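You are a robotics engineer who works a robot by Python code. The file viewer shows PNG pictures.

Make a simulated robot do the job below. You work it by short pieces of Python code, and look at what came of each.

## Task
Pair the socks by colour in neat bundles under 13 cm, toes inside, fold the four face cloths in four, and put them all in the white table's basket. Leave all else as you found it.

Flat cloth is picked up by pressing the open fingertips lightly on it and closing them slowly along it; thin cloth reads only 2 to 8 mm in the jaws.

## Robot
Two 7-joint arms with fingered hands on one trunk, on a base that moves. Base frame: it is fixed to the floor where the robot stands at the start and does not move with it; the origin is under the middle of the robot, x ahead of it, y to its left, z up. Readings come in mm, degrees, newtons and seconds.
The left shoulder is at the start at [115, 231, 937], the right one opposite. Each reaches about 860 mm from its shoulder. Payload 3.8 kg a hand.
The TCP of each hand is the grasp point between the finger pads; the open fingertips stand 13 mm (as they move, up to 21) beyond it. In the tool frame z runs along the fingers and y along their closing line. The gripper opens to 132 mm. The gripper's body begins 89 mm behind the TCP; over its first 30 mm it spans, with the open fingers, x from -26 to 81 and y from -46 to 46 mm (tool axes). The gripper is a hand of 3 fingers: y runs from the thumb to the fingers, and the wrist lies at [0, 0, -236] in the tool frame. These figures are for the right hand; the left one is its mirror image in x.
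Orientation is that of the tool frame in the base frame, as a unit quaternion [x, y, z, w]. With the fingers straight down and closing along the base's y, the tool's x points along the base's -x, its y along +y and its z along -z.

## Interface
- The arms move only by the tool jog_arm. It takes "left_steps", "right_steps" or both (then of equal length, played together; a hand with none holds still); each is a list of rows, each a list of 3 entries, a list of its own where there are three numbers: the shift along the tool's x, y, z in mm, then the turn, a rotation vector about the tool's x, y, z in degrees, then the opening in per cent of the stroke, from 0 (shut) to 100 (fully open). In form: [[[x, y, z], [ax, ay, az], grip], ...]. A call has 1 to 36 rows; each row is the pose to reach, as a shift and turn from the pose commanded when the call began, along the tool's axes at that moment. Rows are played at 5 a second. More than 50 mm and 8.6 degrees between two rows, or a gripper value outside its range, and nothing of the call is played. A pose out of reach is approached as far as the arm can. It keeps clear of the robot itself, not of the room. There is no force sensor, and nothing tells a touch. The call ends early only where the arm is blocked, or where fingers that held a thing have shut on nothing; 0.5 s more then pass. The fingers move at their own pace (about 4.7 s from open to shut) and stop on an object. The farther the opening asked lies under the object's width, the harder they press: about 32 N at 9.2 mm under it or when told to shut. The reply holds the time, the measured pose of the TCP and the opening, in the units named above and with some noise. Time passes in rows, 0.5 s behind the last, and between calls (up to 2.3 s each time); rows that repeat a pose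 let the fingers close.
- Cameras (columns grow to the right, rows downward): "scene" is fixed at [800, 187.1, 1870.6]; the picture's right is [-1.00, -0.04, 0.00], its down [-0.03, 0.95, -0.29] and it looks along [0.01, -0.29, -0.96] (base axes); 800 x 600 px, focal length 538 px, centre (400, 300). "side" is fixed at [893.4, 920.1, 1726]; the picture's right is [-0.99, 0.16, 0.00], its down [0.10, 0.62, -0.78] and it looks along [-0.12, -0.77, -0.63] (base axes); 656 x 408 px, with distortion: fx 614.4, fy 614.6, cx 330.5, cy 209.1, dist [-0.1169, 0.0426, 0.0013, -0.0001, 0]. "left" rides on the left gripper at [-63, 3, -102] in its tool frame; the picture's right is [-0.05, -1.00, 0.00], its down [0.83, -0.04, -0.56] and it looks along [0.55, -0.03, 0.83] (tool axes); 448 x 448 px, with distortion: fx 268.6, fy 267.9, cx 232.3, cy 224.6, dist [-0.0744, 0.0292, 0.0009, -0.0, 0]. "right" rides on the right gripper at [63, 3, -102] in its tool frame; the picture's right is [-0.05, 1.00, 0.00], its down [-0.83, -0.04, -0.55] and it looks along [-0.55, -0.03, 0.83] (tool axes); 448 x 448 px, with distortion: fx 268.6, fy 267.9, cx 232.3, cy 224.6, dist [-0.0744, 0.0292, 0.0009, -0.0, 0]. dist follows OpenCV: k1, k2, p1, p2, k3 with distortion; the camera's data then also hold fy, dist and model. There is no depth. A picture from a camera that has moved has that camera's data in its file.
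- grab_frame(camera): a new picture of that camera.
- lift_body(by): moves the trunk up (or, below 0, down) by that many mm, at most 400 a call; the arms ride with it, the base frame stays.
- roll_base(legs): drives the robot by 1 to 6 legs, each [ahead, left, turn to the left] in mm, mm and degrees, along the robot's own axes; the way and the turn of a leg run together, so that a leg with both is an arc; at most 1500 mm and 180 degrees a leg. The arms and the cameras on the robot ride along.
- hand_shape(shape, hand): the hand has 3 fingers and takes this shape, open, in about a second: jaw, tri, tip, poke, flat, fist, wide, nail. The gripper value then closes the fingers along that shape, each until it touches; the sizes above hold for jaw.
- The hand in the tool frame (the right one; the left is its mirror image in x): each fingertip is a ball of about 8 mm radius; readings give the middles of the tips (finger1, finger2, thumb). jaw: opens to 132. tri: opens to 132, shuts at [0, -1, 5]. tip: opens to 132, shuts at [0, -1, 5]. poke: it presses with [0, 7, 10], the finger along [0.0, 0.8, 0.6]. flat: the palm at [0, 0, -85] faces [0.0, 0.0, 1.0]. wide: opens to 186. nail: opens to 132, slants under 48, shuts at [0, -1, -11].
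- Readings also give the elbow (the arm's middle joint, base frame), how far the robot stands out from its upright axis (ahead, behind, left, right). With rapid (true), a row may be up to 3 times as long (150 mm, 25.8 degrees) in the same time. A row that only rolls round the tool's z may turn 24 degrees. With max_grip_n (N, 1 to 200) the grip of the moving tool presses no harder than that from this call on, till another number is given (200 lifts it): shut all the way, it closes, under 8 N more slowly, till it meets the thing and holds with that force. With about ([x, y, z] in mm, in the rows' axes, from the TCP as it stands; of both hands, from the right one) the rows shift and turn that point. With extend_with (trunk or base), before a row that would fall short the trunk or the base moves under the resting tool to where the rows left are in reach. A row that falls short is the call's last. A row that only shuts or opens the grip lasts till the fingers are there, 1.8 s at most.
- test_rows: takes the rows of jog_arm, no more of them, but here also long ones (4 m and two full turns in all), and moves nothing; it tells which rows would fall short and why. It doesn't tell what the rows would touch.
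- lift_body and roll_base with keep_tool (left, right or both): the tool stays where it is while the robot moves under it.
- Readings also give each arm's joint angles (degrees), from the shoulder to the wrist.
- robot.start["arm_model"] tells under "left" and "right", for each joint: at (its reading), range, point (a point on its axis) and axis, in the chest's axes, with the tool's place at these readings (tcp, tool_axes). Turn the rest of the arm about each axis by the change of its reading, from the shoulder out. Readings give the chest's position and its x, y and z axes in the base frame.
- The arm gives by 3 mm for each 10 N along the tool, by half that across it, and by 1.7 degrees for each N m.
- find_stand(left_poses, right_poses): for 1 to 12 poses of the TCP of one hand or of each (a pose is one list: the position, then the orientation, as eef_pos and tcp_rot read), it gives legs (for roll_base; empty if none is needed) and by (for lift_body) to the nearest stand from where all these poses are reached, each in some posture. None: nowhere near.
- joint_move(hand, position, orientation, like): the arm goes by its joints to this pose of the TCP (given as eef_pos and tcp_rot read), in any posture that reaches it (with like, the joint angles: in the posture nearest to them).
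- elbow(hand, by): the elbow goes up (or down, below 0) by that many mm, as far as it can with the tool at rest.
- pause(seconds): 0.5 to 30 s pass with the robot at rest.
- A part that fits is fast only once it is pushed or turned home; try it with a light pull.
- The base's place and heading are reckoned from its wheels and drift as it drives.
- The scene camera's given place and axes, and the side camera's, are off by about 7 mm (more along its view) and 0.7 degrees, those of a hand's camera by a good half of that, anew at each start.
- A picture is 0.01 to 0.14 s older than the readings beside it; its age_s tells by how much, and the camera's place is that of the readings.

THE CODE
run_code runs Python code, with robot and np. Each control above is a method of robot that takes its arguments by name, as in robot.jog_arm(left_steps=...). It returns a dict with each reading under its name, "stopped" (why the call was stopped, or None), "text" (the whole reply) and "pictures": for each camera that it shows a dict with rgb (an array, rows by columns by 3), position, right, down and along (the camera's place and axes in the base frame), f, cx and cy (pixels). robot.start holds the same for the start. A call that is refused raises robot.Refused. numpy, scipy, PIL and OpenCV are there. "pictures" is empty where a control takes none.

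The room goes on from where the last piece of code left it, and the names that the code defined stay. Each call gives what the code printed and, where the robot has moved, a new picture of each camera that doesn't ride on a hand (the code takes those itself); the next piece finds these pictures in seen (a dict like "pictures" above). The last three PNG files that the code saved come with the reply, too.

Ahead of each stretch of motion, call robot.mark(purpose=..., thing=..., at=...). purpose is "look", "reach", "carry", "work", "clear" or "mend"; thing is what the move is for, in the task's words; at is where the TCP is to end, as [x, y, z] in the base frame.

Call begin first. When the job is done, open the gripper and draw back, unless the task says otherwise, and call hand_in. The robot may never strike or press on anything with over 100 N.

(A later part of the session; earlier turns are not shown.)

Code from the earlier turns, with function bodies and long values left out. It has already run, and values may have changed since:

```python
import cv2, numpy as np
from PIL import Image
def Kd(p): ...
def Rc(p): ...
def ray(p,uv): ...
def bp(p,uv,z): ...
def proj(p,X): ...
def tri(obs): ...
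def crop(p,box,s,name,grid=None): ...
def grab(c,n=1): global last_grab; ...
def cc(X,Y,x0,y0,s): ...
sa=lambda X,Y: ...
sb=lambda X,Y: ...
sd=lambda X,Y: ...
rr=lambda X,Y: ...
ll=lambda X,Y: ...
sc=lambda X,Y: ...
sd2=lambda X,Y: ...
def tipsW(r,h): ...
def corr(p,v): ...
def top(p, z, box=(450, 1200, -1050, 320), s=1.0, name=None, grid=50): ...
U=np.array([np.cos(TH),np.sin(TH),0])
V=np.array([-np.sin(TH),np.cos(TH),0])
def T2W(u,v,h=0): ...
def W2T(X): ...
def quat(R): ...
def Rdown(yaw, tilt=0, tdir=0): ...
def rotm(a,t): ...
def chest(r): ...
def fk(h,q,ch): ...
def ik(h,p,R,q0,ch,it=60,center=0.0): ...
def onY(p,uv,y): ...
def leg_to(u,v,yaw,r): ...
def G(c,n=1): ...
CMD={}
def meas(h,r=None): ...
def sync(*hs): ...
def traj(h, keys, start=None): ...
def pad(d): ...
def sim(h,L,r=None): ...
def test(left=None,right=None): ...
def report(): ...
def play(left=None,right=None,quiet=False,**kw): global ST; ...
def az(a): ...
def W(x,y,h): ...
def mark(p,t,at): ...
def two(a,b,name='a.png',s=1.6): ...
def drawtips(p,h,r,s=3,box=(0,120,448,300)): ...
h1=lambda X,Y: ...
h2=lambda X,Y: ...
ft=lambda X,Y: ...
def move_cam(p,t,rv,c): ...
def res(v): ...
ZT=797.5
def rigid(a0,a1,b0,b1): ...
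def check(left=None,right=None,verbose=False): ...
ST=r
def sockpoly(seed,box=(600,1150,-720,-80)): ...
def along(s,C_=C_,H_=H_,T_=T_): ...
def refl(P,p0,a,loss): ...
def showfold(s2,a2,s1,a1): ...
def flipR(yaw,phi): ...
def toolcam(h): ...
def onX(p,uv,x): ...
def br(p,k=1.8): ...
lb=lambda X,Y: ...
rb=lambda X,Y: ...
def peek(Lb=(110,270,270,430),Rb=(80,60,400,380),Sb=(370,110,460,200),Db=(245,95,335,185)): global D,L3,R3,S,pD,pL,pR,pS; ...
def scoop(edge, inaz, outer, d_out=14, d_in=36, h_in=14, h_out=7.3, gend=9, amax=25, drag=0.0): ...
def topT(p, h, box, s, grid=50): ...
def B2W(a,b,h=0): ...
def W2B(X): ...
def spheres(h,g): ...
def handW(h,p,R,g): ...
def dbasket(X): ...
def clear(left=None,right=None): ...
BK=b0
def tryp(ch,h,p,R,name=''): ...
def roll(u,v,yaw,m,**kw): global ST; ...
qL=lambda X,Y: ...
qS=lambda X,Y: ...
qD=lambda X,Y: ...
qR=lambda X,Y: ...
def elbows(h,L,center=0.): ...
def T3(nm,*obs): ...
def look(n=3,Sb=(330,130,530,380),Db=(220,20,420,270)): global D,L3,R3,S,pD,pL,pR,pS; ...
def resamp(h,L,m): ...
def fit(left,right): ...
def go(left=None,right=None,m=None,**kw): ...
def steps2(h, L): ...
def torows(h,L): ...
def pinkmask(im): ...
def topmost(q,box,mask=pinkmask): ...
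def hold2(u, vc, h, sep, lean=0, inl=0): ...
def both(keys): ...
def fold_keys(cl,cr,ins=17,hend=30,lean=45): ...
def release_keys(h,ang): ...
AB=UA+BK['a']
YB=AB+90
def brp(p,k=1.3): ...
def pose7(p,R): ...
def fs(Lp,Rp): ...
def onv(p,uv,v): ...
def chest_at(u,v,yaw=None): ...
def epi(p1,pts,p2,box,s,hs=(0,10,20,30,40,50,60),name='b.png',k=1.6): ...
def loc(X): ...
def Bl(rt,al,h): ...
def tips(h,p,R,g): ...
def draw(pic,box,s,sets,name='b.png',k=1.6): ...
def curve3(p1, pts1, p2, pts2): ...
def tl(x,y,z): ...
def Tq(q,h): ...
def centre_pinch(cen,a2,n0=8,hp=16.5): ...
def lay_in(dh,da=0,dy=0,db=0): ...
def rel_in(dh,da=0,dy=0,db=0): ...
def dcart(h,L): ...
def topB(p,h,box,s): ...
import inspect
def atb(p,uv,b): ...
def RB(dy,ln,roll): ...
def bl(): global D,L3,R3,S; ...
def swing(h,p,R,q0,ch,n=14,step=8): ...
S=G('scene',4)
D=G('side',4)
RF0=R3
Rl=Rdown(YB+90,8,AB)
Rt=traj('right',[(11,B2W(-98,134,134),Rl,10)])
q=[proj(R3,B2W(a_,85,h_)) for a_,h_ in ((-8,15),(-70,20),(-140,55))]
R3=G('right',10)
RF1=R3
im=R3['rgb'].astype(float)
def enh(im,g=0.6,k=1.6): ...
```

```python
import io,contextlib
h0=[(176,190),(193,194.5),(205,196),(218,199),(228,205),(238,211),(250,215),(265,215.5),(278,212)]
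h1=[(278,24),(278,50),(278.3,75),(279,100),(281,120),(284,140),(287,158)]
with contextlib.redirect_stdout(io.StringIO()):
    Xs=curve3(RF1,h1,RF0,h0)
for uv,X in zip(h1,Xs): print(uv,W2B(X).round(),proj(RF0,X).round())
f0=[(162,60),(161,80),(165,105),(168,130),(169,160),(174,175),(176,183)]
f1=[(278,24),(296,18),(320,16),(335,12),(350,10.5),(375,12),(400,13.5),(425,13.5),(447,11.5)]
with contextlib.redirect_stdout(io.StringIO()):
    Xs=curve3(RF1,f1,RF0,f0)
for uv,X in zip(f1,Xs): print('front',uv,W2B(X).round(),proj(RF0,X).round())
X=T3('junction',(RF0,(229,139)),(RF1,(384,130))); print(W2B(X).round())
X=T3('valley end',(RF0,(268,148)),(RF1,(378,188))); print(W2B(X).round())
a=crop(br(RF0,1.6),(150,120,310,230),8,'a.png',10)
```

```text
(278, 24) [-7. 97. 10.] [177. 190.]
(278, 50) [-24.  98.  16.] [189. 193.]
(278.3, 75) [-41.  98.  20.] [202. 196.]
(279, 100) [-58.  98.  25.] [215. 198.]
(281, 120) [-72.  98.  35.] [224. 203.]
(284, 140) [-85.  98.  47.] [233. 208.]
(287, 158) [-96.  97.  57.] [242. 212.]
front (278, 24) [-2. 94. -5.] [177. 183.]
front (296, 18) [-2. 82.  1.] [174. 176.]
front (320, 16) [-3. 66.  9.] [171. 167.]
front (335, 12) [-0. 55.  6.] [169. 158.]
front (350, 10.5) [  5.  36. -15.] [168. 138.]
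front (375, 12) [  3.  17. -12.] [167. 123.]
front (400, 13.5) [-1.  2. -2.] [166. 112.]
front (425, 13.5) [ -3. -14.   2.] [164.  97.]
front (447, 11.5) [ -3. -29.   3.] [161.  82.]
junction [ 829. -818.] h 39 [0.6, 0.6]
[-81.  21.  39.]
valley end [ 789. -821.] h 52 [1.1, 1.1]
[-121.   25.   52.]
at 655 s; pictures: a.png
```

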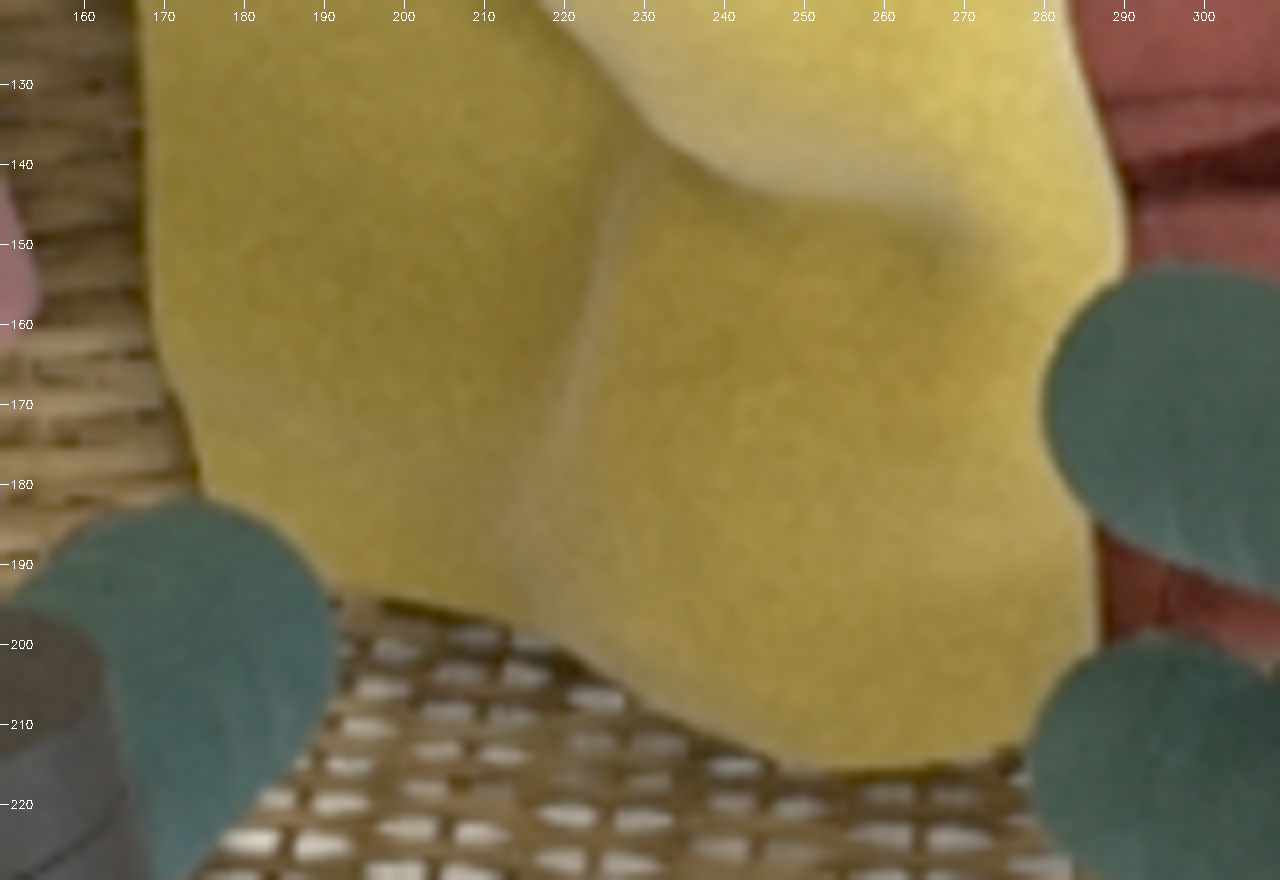

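```python
Rp=Rdown(YB+90,0,AB)
Rt=traj('right',[(4,B2W(-55,45,128),Rdown(YB+90,3,AB),26),(3,B2W(-43,2,62),Rp,30),(3,B2W(-46,0,32),Rp,30)])
go(None,Rt,('reach','yellow face cloth'))
R3=G('right',4); RF2=R3
print(W2B(np.array(ST['right_eef_pos'])).round(1))
a=crop(br(R3,1.6),(0,0,448,360),2.6,'a.png',20)
```

```text
clear {'basket': (20.5, 1, 'right'), 'table': (19.0, 9, 'right'), 'knuckle': (37.0, 9, 'right'), 'wall': (275.3, 9, 'left'), 'hands': (647.8, 0)}
left T [ 284.3 -289.1  150.3] W [807.8  29.1 947.8] err [-0.1  0.3  0.1] rot 0.1 w 38.8 tips [[-11.2, 28.2, 5.3], [11.9, 28.2, 5.2], [-0.1, -28.3, 3.4]] q [134.  81. -95. 119. -76.  80.  64.] elb [590.9, 252.9, 1210.8]
right T [  230.3 -1151.1    33.8] W [ 869.  -832.4  831.3] err [ 1.3 -0.   1.8] rot 0.4 w 29.4 tips [[12.0, 23.1, 4.5], [-12.1, 23.3, 5.0], [-0.3, -23.8, 4.2]] q [  87.  109.  -85.   76.  -67.   70. -108.] elb [589.9, -763.9, 1155.0]
t 657.1 chest [413.0, -237.4, 1078.3]
[-44.7  -0.2  33.8]
at 658 s; pictures: scene, side, a.png
```

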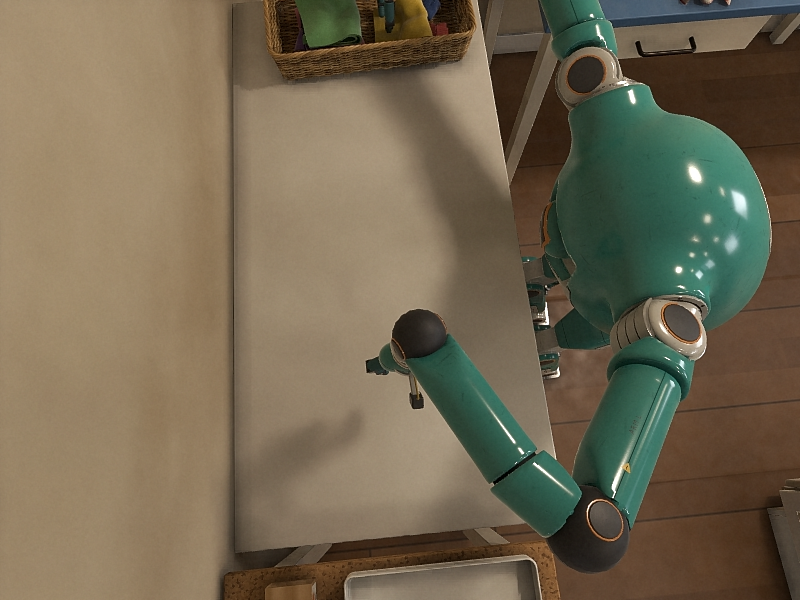

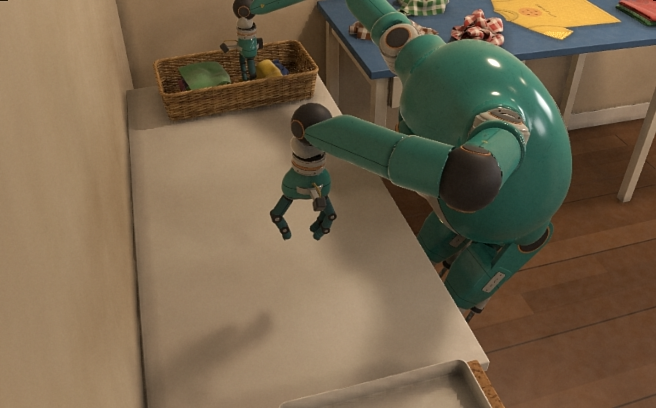

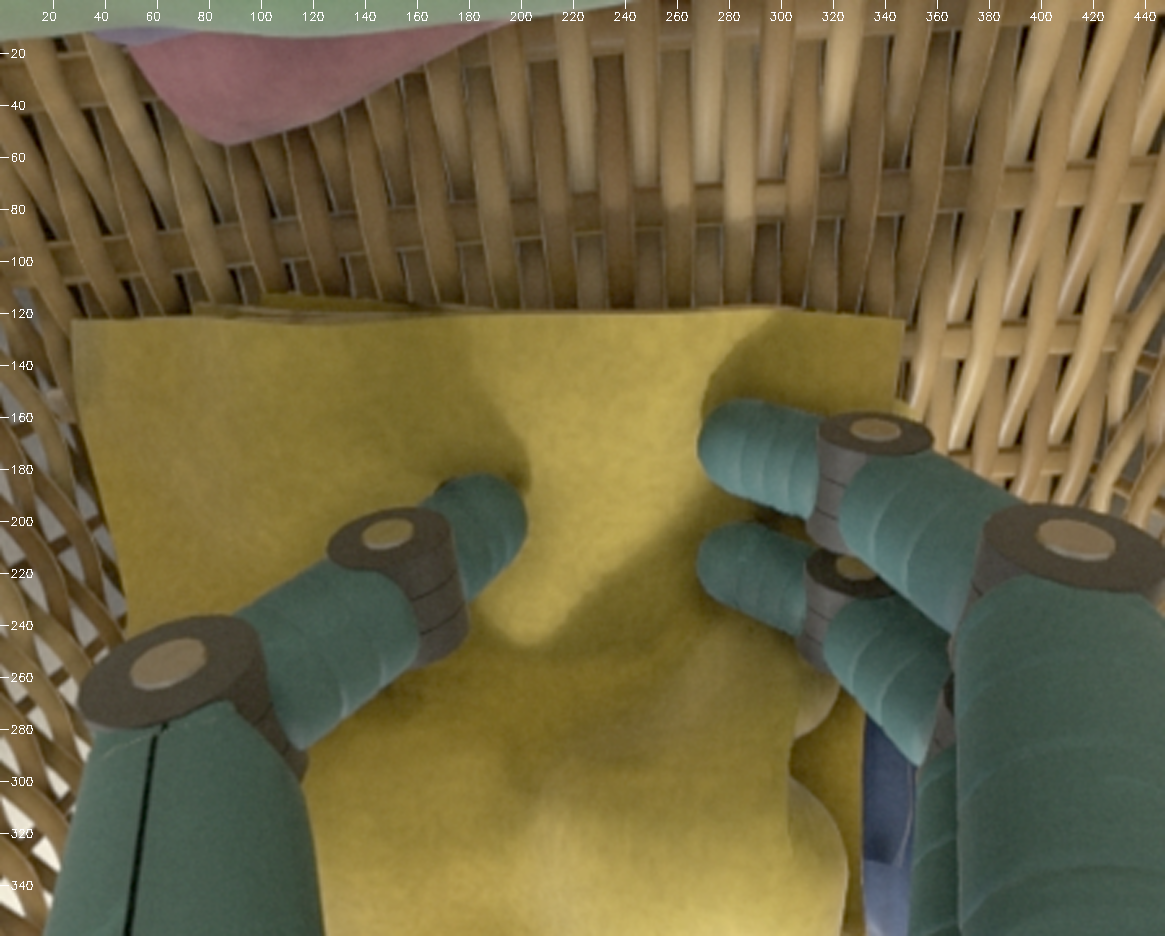

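```python
R3=G('right',10); RF2=R3
im=R3['rgb'].astype(float)
a=crop(enh(im,0.8,1.9),(10,100,210,150),7.5,'a.png',10)
b=crop(enh(im,0.8,1.7),(200,100,400,180),7.5,'b.png',10)
print(W2B(np.array(R3['position'])).round())
for nm,uv,h in (('1st',(27,122.5),16),('2nd',(74,116),15),('3rd',(100,112.5),11),('3rd b',(150,115),11),('rt',(347,122.5),26),('low rt',(350,156),14),('pink',(88,55),15),('pink2',(192,7),15)):
    print(nm,W2B(np.ravel(bp(R3,uv,ZT+h))).round())
X=T3('1st',(RF1,(278,24)),(RF2,(27,122.5))); print(W2B(X).round(1))
X=T3('rt',(RF0,(162,58)),(RF2,(347,122.5))); print(W2B(X).round(1))
```

```text
[ 14.  -1. 138.]
1st [-8. 92. 16.]
2nd [-7. 70. 15.]
3rd [-7. 59. 11.]
3rd b [-10.  37.  11.]
rt [-14. -47.  26.]
low rt [-33. -56.  14.]
pink [16. 55. 15.]
pink2 [28. 12. 15.]
1st [ 889. -730.] h 10 [1.2, 1.2]
[-7.7 96.8  9.9]
rt [ 908. -877.] h 20 [1.6, 1.6]
[-14.7 -51.3  19.8]
at 661 s; pictures: a.png, b.png
```

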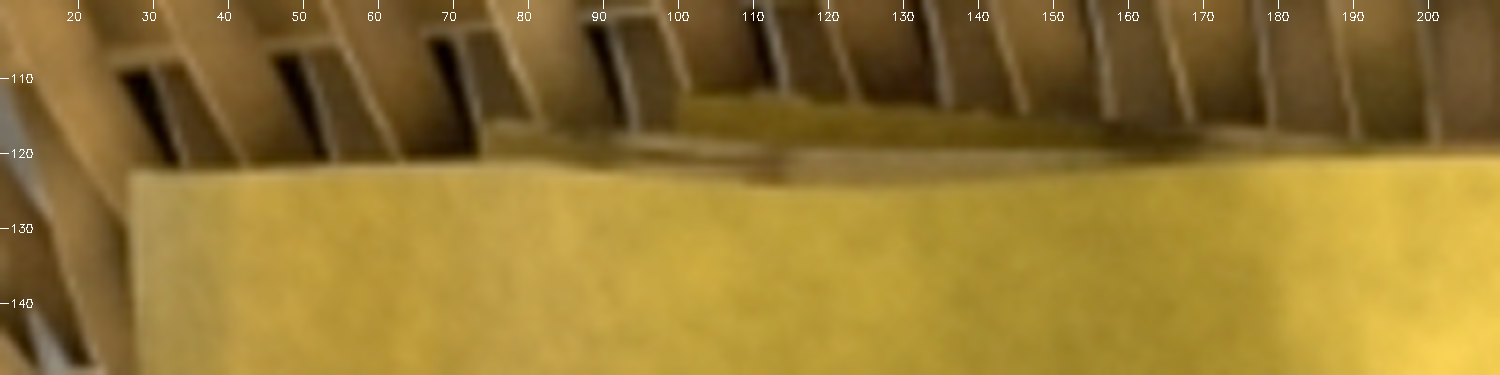

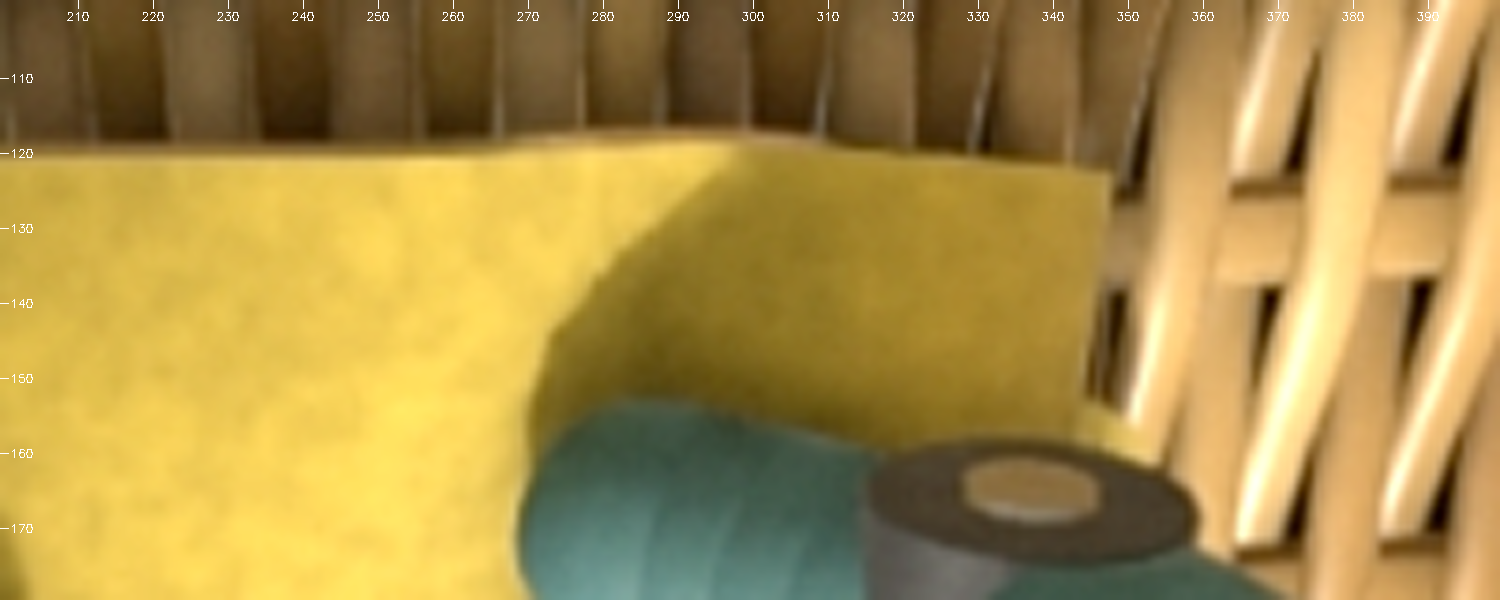

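```python
def projN(p,Xs):
    Rm=Rc(p); Y=(Xs-np.array(p['position']))@Rm.T
    K,dist=Kd(p)
    uv,_=cv2.projectPoints(Y.reshape(-1,1,3).astype(np.float64),np.zeros(3),np.zeros(3),K,dist)
    return uv.reshape(-1,2)
Xt=B2W(-20,40,15); print(proj(RF2,Xt),projN(RF2,Xt[None]))
O=B2W(0,0,0); EA=B2W(1,0,0)-O; EB=B2W(0,1,0)-O; EZ=np.array([0,0,1.])
res_=0.5
aa=np.arange(25,-100,-res_); bb=np.arange(110,-30,-res_); AA,BB=np.meshgrid(aa,bb,indexing='ij')
def ortho(p,h,da=0,db=0):
    Xs=O+(AA+da)[...,None]*EA+(BB+db)[...,None]*EB+h*EZ
    uv=projN(p,Xs.reshape(-1,3)).reshape(AA.shape+(2,)).astype(np.float32)
    g=np.log(p['rgb'].astype(np.float32)[...,:2].mean(2)+5)
    return cv2.remap(g,uv[...,0],uv[...,1],cv2.INTER_CUBIC,borderValue=0)
def bpass(g): return np.clip(cv2.GaussianBlur(g,(0,0),1.4)-cv2.GaussianBlur(g,(0,0),5),-.02,.02)
a=bpass(ortho(RF1,18)); b=bpass(ortho(RF2,18))
Image.fromarray(cv2.resize(np.clip(128+np.hstack([a,b])*6000,0,255).astype(np.uint8),None,fx=2.5,fy=2.5)).save('a.png')
```

```text
[145.4 140.6] [[145.4 140.6]]
at 661 s; pictures: a.png
```

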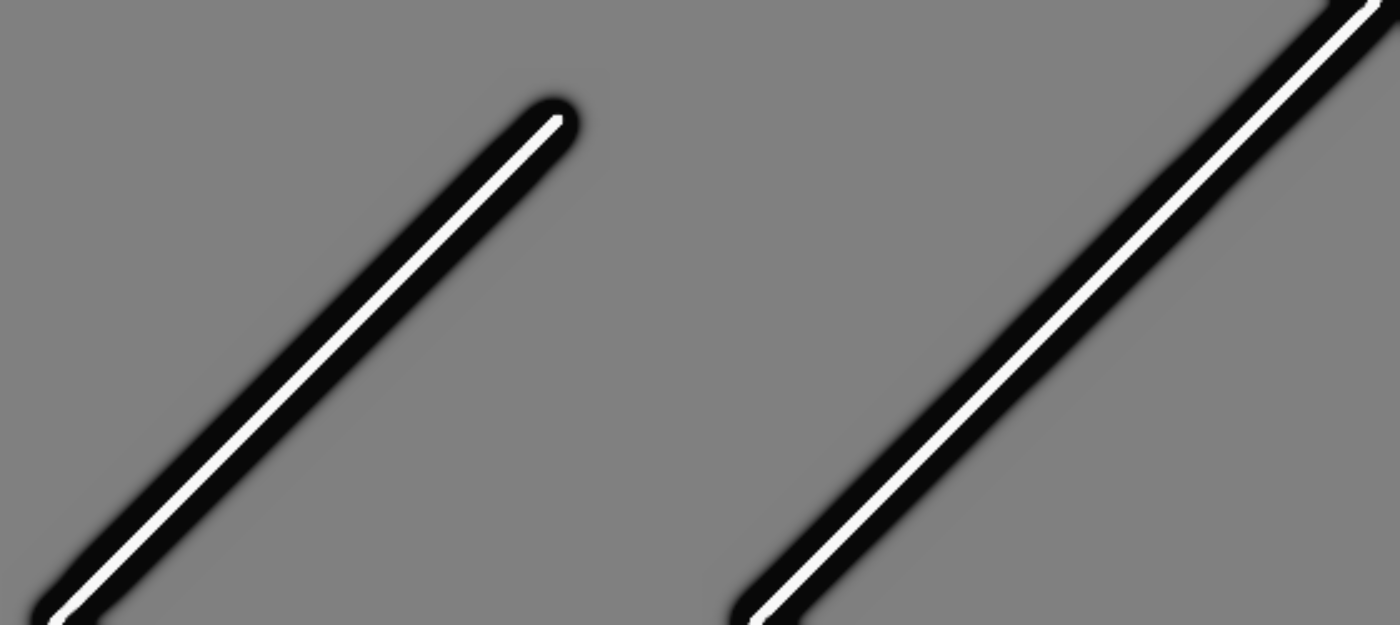

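```python
print(O,EA,EB,EZ,AA.shape, B2W(-20,40,15), O-20*EA+40*EB+15*EZ)
```

```text
[ 913.  -824.4  797.5] [  426.5 -1102.      0. ] [  425.3 -1101.2     0. ] [0. 0. 1.] (250, 280) [ 1311.8 -1890.6   812.5] [  9396.5 -22831.8    812.5]
at 661 s; pictures: none, as the robot has not moved
```

```python
OB_=O.copy()
O=OB_-(BK['u']*U+BK['v']*V); print(O)
print(W2T(np.array(ST['right_eef_pos'])), 'expected [230.3 -1151.1 33.8]', W2B(np.array(ST['right_eef_pos'])), W2T(np.array(ST['left_eef_pos'])))
EA=B2W(1,0,0)-B2W(0,0,0); EB=B2W(0,1,0)-B2W(0,0,0); print(EA,EB,B2W(0,0,0)-OB_)
used=set()
for k,v in list(globals().items()):
    if inspect.isfunction(v) and k not in ('ortho','projN','bpass'): used|=set(v.__code__.co_names)
print([n for n in ('EA','EB','EZ','AA','BB','aa','bb','res_','Xt','ea','h0','h1','f0','f1','im','Rl','Rp','a1','e1','P','keys','cen','Xs') if n in used])
def ortho(p,h,da=0,db=0):
    Xs=OB_+(AA+da)[...,None]*EA+(BB+db)[...,None]*EB+np.asarray(h,float)[...,None]*EZ
    uv=projN(p,Xs.reshape(-1,3)).reshape(AA.shape+(2,)).astype(np.float32)
    g=np.log(p['rgb'].astype(np.float32)[...,:2].mean(2)+5)
    return cv2.remap(g,uv[...,0],uv[...,1],cv2.INTER_CUBIC,borderValue=0)
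a=bpass(ortho(RF1,18)); b=bpass(ortho(RF2,18))
Image.fromarray(cv2.resize(np.clip(128+np.hstack([a,b])*6000,0,255).astype(np.uint8),None,fx=2.5,fy=2.5)).save('a.png')
```

```text
[487.5 277.8 797.5]
[  230.3 -1151.1    33.8] expected [230.3 -1151.1 33.8] [-44.7  -0.2  33.8] [ 284.3 -289.1  150.3]
[1.  0.2 0. ] [-0.2  1.   0. ] [0. 0. 0.]
['ea']
at 661 s; pictures: a.png
```

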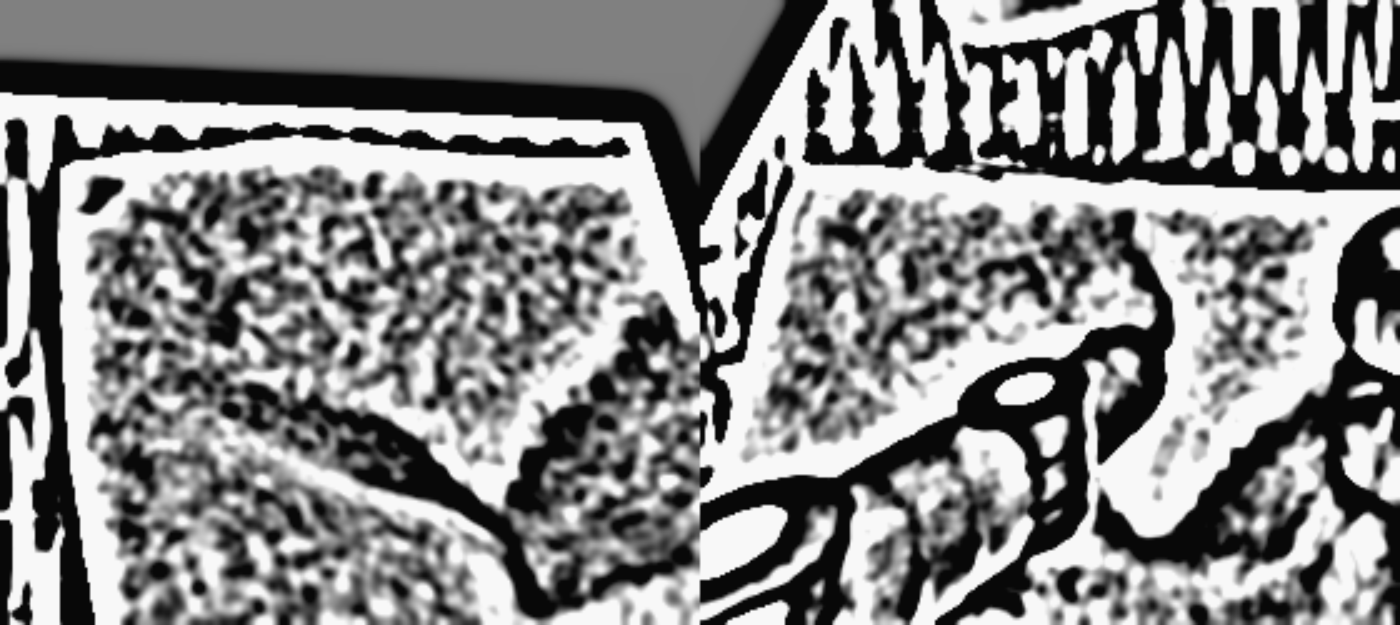

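```python
def ncc(a,b,s=9):
    g=lambda x:cv2.GaussianBlur(x,(0,0),s)
    a=a-g(a); b=b-g(b); return g(a*b)/np.sqrt(g(a*a)*g(b*b)+1e-12)
def bp2(g): return np.clip(cv2.GaussianBlur(g,(0,0),1.2)-cv2.GaussianBlur(g,(0,0),3.5),-.012,.012)
hs=np.arange(4,42,1.)
O1=[bp2(ortho(RF1,h)) for h in hs]
best={}
reg=(AA<-14)&(AA>-42)&(BB<88)&(BB>40)
for da in (-3,-2,-1,0,1,2,3):
    C=np.array([ncc(O1[i],bp2(ortho(RF2,h,da))) for i,h in enumerate(hs)])
    best[da]=C; print(da,C.max(0)[reg].mean().round(3))
da=max(best,key=lambda d:best[d].max(0)[reg].mean()); C=best[da]; H=hs[C.argmax(0)]; M=C.max(0)
print('b:   ',[int(b) for b in range(92,-20,-8)])
for a_ in range(-14,-66,-6):
    i=int((25-a_)/res_); print(a_,' '.join('%2d(%d)'%(H[i,int((110-b_)/res_)],M[i,int((110-b_)/res_)]*10) for b_ in range(92,-20,-8)))
```

```text
-3 0.41
-2 0.28
-1 0.193
0 0.188
1 0.231
2 0.225
3 0.226
b:    [92, 84, 76, 68, 60, 52, 44, 36, 28, 20, 12, 4, -4, -12]
-14 41(2) 20(4) 21(5) 22(3) 25(2) 28(5) 27(3) 26(5) 25(5) 24(5) 24(6) 25(6) 26(6) 26(3)
-20 41(2) 20(5) 22(3) 24(2) 28(3) 28(4) 27(2) 26(4) 25(4) 29(2) 25(4) 26(6) 26(6) 27(4)
-26 19(3) 21(3) 23(3) 25(3) 28(5) 28(5) 27(3) 26(5) 25(4) 25(2) 26(4) 26(6) 27(6) 35(3)
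-32 20(5) 21(3) 23(3) 27(3) 28(6) 28(5) 27(3) 26(4) 25(3) 26(2) 26(3) 27(4) 27(4) 35(2)
-38 20(5) 21(4) 24(2) 28(4) 28(6) 28(4) 27(2) 17(2) 25(1) 29(2) 14(2)  4(2)  4(3) 13(3)
-44 23(2)  8(2) 24(2) 28(2) 28(3) 28(2) 18(1) 35(3) 28(1) 15(2) 14(1) 40(3)  4(3) 13(3)
-50 24(3) 28(2) 28(2) 28(1) 28(1) 40(1) 34(1) 35(4) 25(2) 15(2) 40(2) 41(4) 32(3) 16(1)
-56 38(2) 13(1) 12(2) 39(1) 26(1) 18(2) 34(2) 25(3) 25(2) 18(1) 31(3) 37(4) 18(4) 16(2)
-62 12(1) 14(2) 11(2)  5(2) 23(1) 12(3) 12(2) 12(1) 25(2) 25(1) 30(4) 21(4) 16(4) 27(2)
at 661 s; pictures: none, as the robot has not moved
```

```python
def slide(th,h=31):
    t=np.radians(th); r=np.array([-39.,-165.]); q=np.array([-7,165.])+np.array([r[0]*np.cos(t)-r[1]*np.sin(t),r[0]*np.sin(t)+r[1]*np.cos(t)])
    return B2W(q[0],q[1],h),Rdown(YB+90+th)
Rt=traj('right',[(1,*slide(0.3),30),(3,*slide(6),30)])
go(None,Rt,('work','yellow face cloth, smooth it'))
R3=G('right',4); RF3=R3; D=G('side',3); S=G('scene',3)
print(W2B(np.array(ST['right_eef_pos'])).round(1))
a=crop(br(R3,1.6),(0,0,448,400),2.6,'a.png',20)
b=crop(br(D,1.7),(150,25,330,125),7,'b.png',10)
```

```text
clear {'basket': (48.6, 3, 'right'), 'table': (18.0, 0, 'right'), 'knuckle': (36.0, 0, 'right'), 'wall': (275.3, 3, 'left'), 'hands': (760.5, 0)}
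left T [ 284.1 -289.   150.3] W [807.5  29.2 947.8] err [-0.4  0.4  0.1] rot 0.1 w 38.8 tips [[-11.2, 28.2, 5.3], [11.9, 28.2, 5.2], [-0.1, -28.3, 3.4]] q [134.  81. -95. 119. -76.  80.  64.] elb [590.9, 252.9, 1210.8]
right T [  246.4 -1153.7    32.5] W [ 885.3 -832.8  830. ] err [-0.2 -0.3  1.5] rot 0.6 w 31.6 tips [[12.0, 23.1, 4.5], [-11.9, 22.0, 5.1], [-0.3, -25.2, 4.8]] q [  87.  106.  -84.   71.  -67.   72. -114.] elb [605.9, -760.9, 1146.0]
t 662.6 chest [412.8, -237.3, 1078.2]
[-28.8  -3.5  32.5]
at 663 s; pictures: scene, side, a.png, b.png
```

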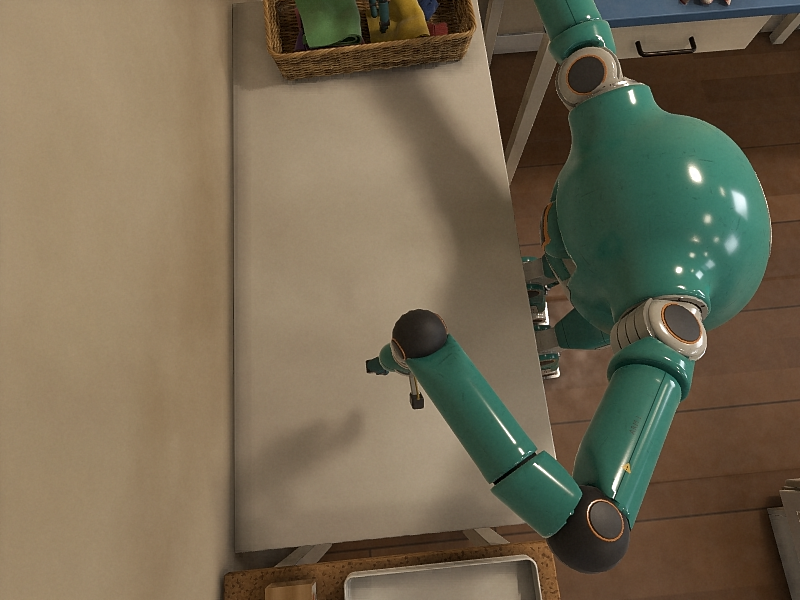

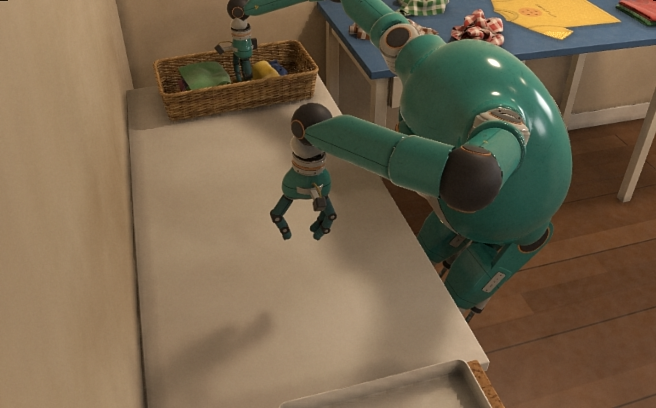

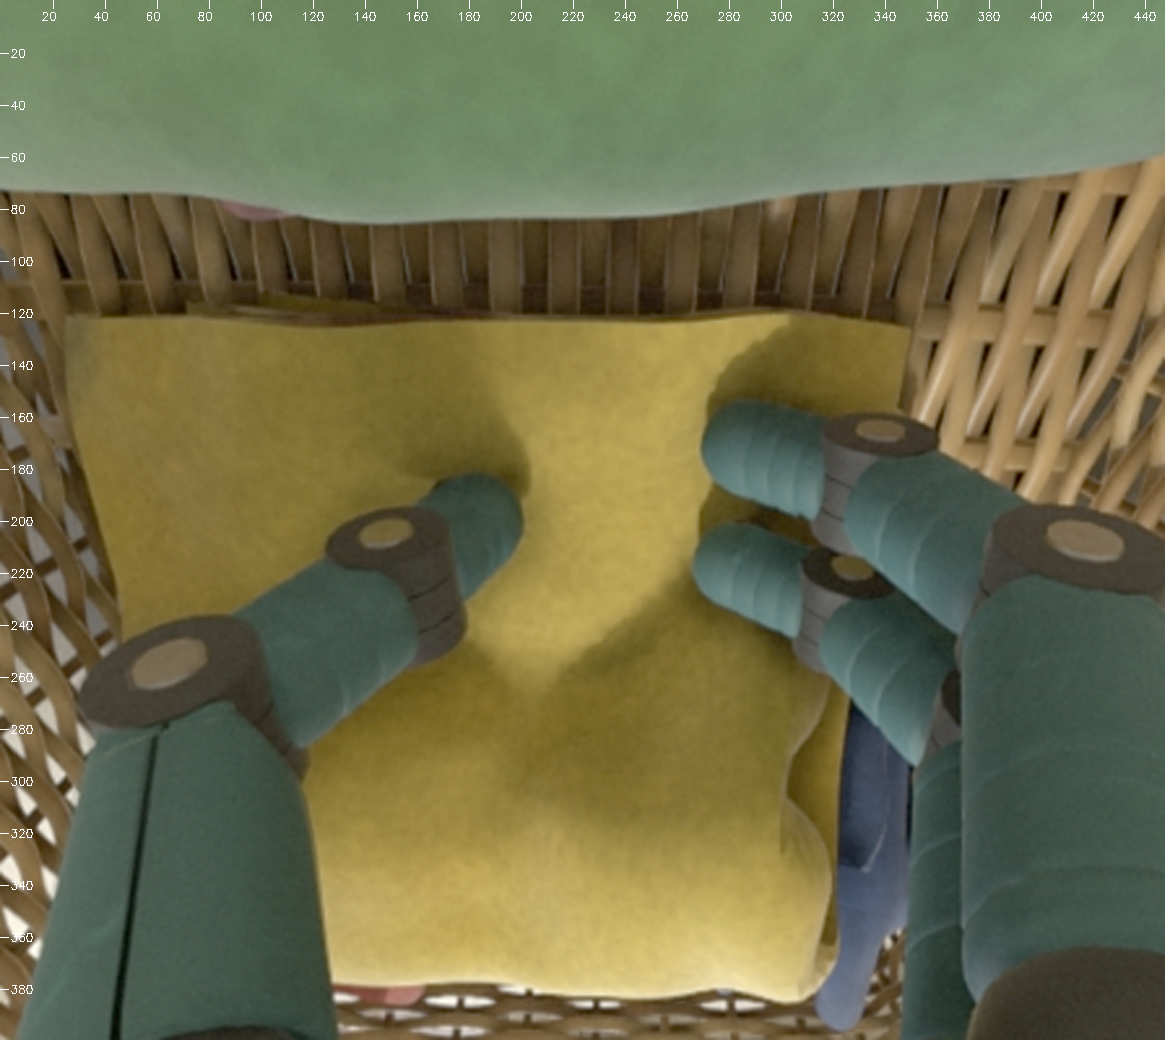

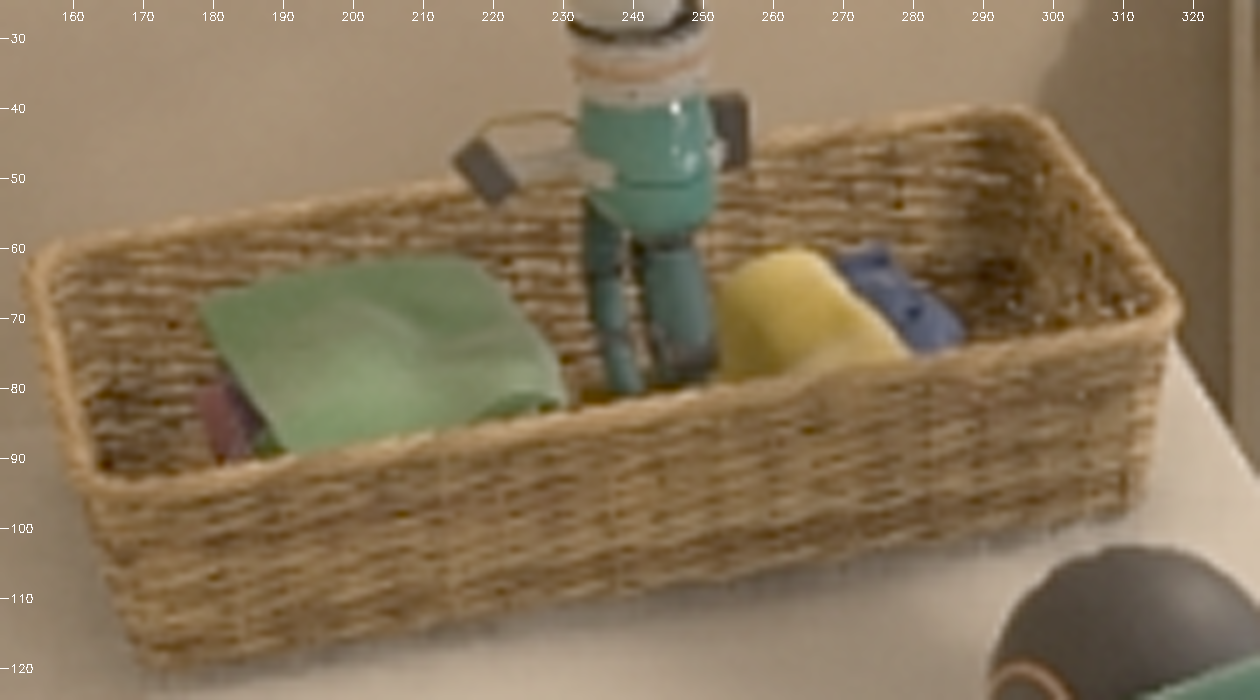

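```python
for uv in ((440,60),(330,72),(240,83),(140,85)):
    print(uv,[W2B(np.ravel(bp(RF3,uv,ZT+h))).round() for h in (70,80)])
p0=W2B(CMD['right'][0])[:2]; piv=np.array([3,135.])
def slide2(th,h=31,da=0):
    t=np.radians(th); r=p0-piv; q=piv+np.array([r[0]*np.cos(t)-r[1]*np.sin(t),r[0]*np.sin(t)+r[1]*np.cos(t)])
    return B2W(q[0]+da,q[1],h),Rdown(YB+96+th)
p,R=slide2(10.5)
for x in ([12,23,5],[12,50,-45],[12,45,-70],[0,-50,-45]): print(W2B(p+R@np.array(x)).round())
```

```text
(440, 60) [array([ 30., -45.,  70.]), array([ 30., -38.,  80.])]
(330, 72) [array([ 26., -21.,  70.]), array([ 27., -17.,  80.])]
(240, 83) [array([23., -1., 70.]), array([24., -0., 80.])]
(140, 85) [array([22., 22., 70.]), array([23., 19., 80.])]
[ 15. -25.  26.]
[ 23. -51.  76.]
[ 21. -46. 101.]
[-17.  41.  76.]
at 663 s; pictures: none, as the robot has not moved
```

```python
pm,_=slide2(5.2,31.2); pe,_=slide2(10.5,31.6)
Re=Rdown(YB+106.5,7,AB+16)
Rt=traj('right',[(2,pm,Rdown(YB+101.2,3.5,AB+11),30),(3,pe,Re,30)])
Rt+=traj('right',[(2,pe+np.array([0,0,26])-EA*3,Re,32),(4,B2W(-28,0,150),Rdown(YB+90,7,AB),44),(7,B2W(-72,10,225),Rdown(YB+38,6,AB),70)],start=(pe,Re,30))
go(None,Rt,('work','yellow face cloth, smooth it'))
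bl(); RF4=R3
```

```text
clear {'basket': (43.1, 4, 'right'), 'table': (17.2, 4, 'right'), 'knuckle': (35.1, 4, 'right'), 'wall': (275.3, 17, 'left'), 'hands': (736.3, 13)}
left T [ 284.6 -289.5  150.1] W [808.1  28.8 947.6] err [ 0.2  0.  -0.1] rot 0.0 w 38.8 tips [[-11.2, 28.2, 5.3], [11.9, 28.2, 5.2], [-0.1, -28.3, 3.4]] q [134.  81. -95. 119. -76.  80.  64.] elb [590.9, 252.1, 1212.1]
right T [  203.  -1141.6   224.8] W [ 840.7 -826.6 1022.3] err [ 0.3  0.5 -0.2] rot 0.1 w 69.0 tips [[11.8, 42.0, 5.1], [-11.8, 43.3, 4.4], [-0.1, -44.3, 3.6]] q [102. 120. -70.  78. -72.  96. -55.] elb [532.0, -768.0, 1189.0]
t 667.0 chest [413.1, -237.8, 1080.0]
at 667 s; pictures: scene, side, a.png, b.png, c.png
```

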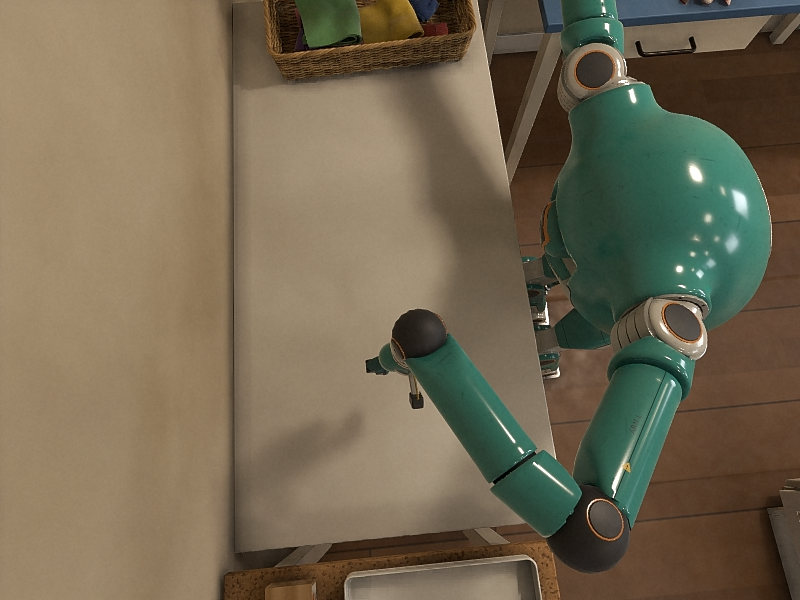

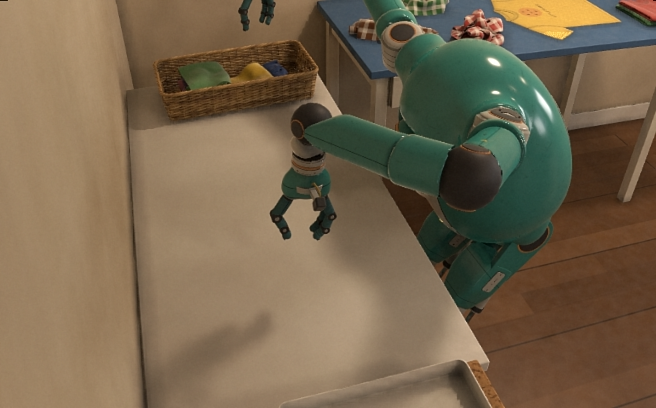

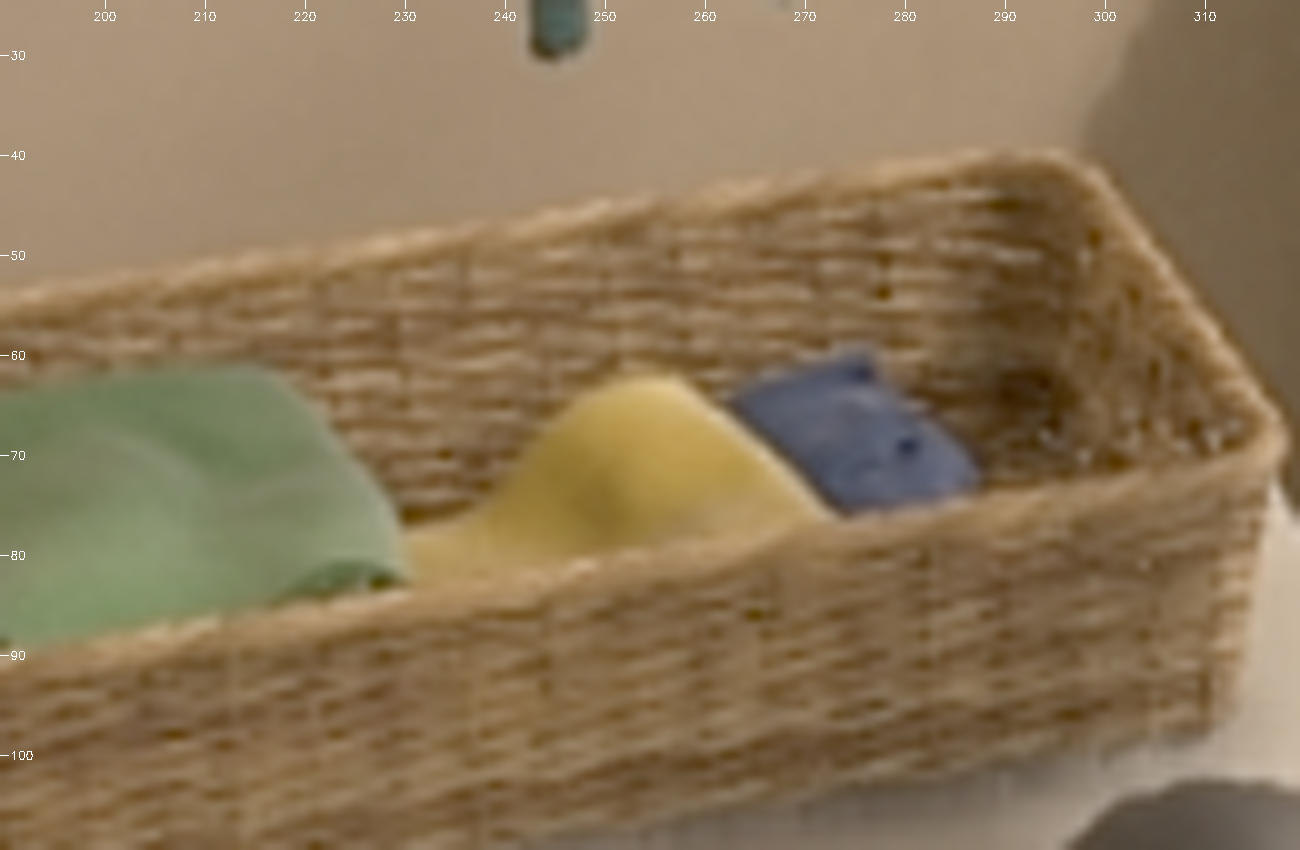

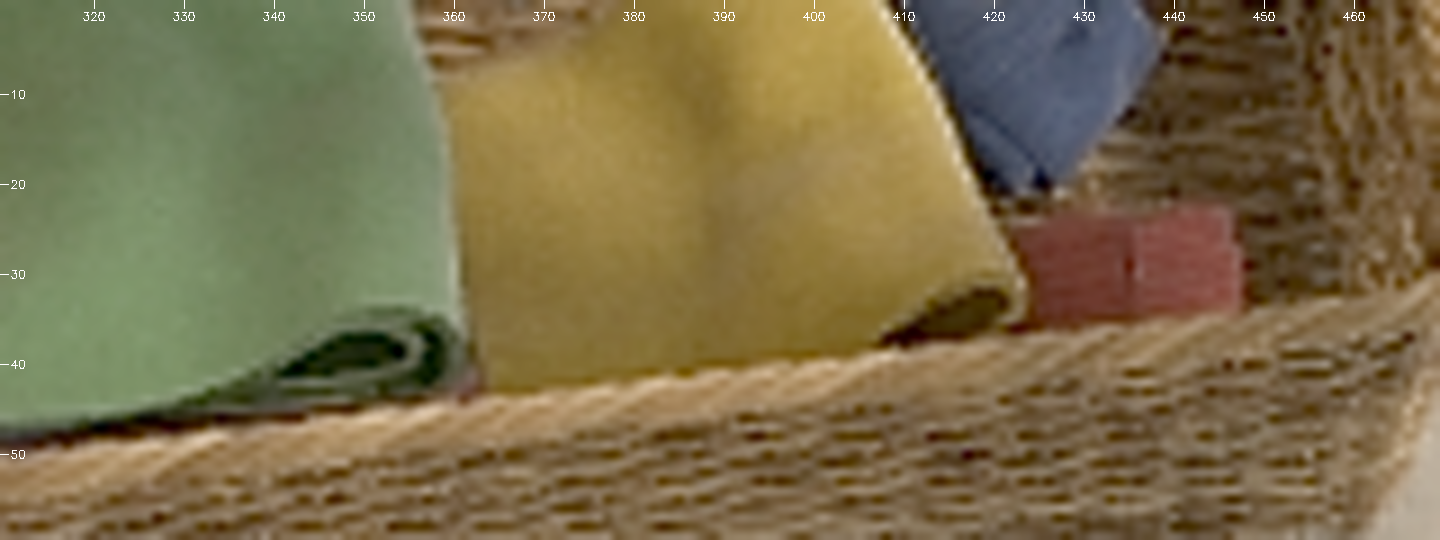

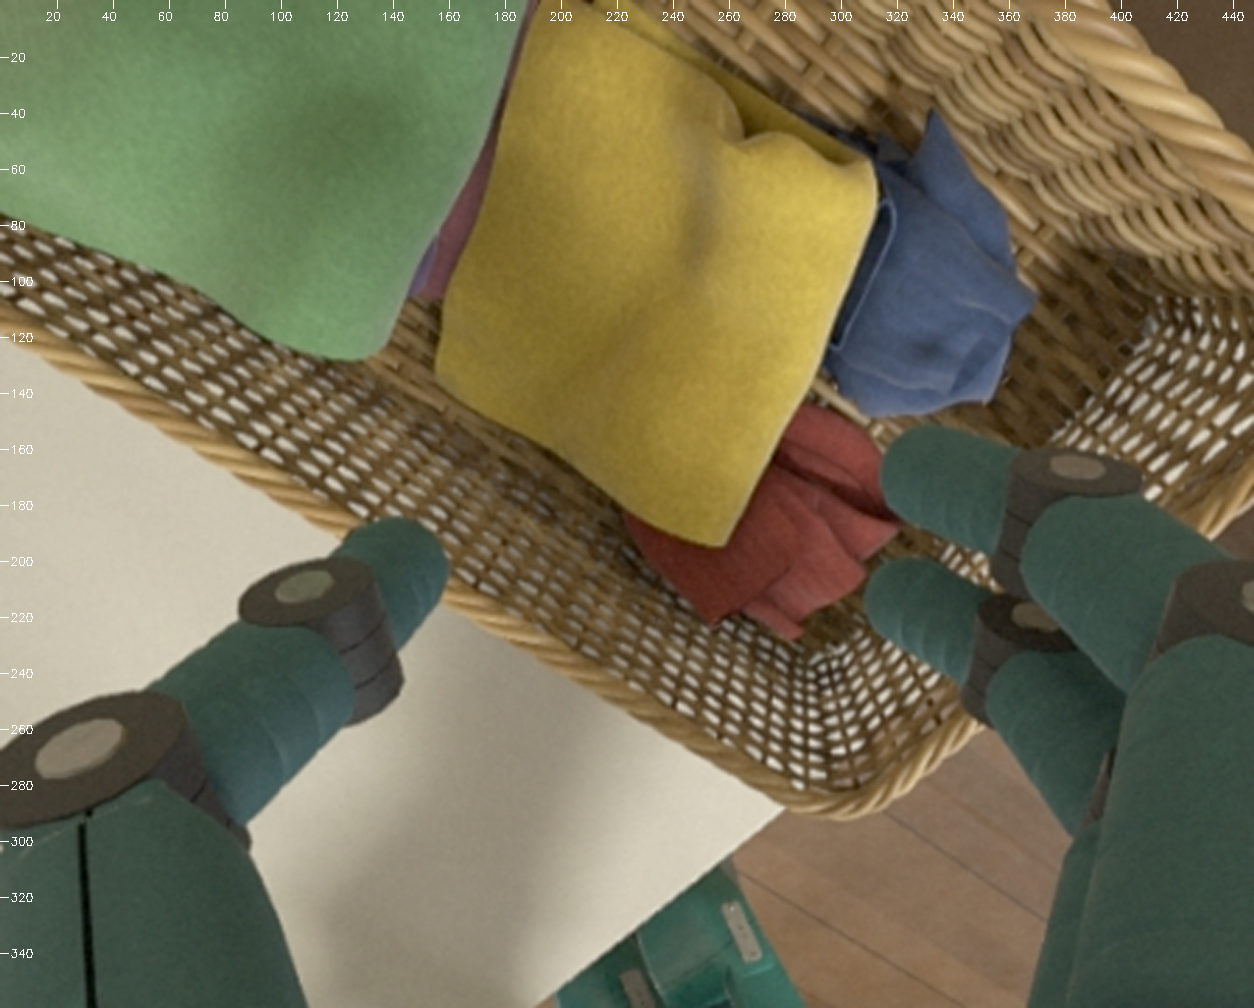

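```python
R3=G('right',10); RF4=R3
a=crop(enh(R3['rgb'].astype(float),0.85,1.9),(210,25,385,240),5.2,'a.png',10)
pts={'blue':[((332,39),40),((369,105),35),((353,143),30),((309,148),20),((286,40),22),((297,128),30),((313,48),40)],
     'red':[((223,183),25),((253,222),38),((285,229),20),((321,188),25),((314,165),30),((290,144),25)],
     'yellow':[((155,137),14),((258,195),55),((312,62),62),((190,0),22)]}
for k,v in pts.items():
    Xs=np.array([W2B(np.ravel(bp(R3,uv,ZT+h))) for uv,h in v]); print(k,Xs.round().tolist()); 
    d=np.linalg.norm(Xs[:,None]-Xs[None],axis=2); print('  max',d.max().round(),np.unravel_index(d.argmax(),d.shape))
for nm,o in (('blue tip',[(RF0,(241,1)),(RF4,(332,39))]),('blue back',[(RF0,(339,70)),(RF4,(369,105))]),('blue tipD',[(D,(275.5,59.5)),(RF4,(332,39))])):
    X=T3(nm,*o); print('   B',W2B(X).round())
```

```text
blue [[-86.0, -95.0, 40.0], [-157.0, -76.0, 35.0], [-175.0, -40.0, 30.0], [-143.0, -7.0, 20.0], [-54.0, -73.0, 22.0], [-115.0, -16.0, 30.0], [-78.0, -80.0, 40.0]]
  max 125.0 (np.int64(2), np.int64(4))
red [[-88.0, 87.0, 25.0], [-146.0, 102.0, 38.0], [-192.0, 93.0, 20.0], [-186.0, 20.0, 25.0], [-158.0, 3.0, 30.0], [-122.0, 2.0, 25.0]]
  max 119.0 (np.int64(0), np.int64(3))
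yellow [[10.0, 91.0, 14.0], [-123.0, 63.0, 55.0], [-82.0, -68.0, 62.0], [40.0, -47.0, 22.0]]
  max 199.0 (np.int64(1), np.int64(3))
blue tip [ 841. -935.] h 18 [2.6, 2.6]
   B [-90. -97.  18.]
blue back [ 773. -908.] h 91 [19.2, 19.2]
   B [-152.  -57.   91.]
blue tipD [ 812. -930.] h 54 [33.5, 33.5]
   B [-118.  -86.   54.]
at 667 s; pictures: a.png
```

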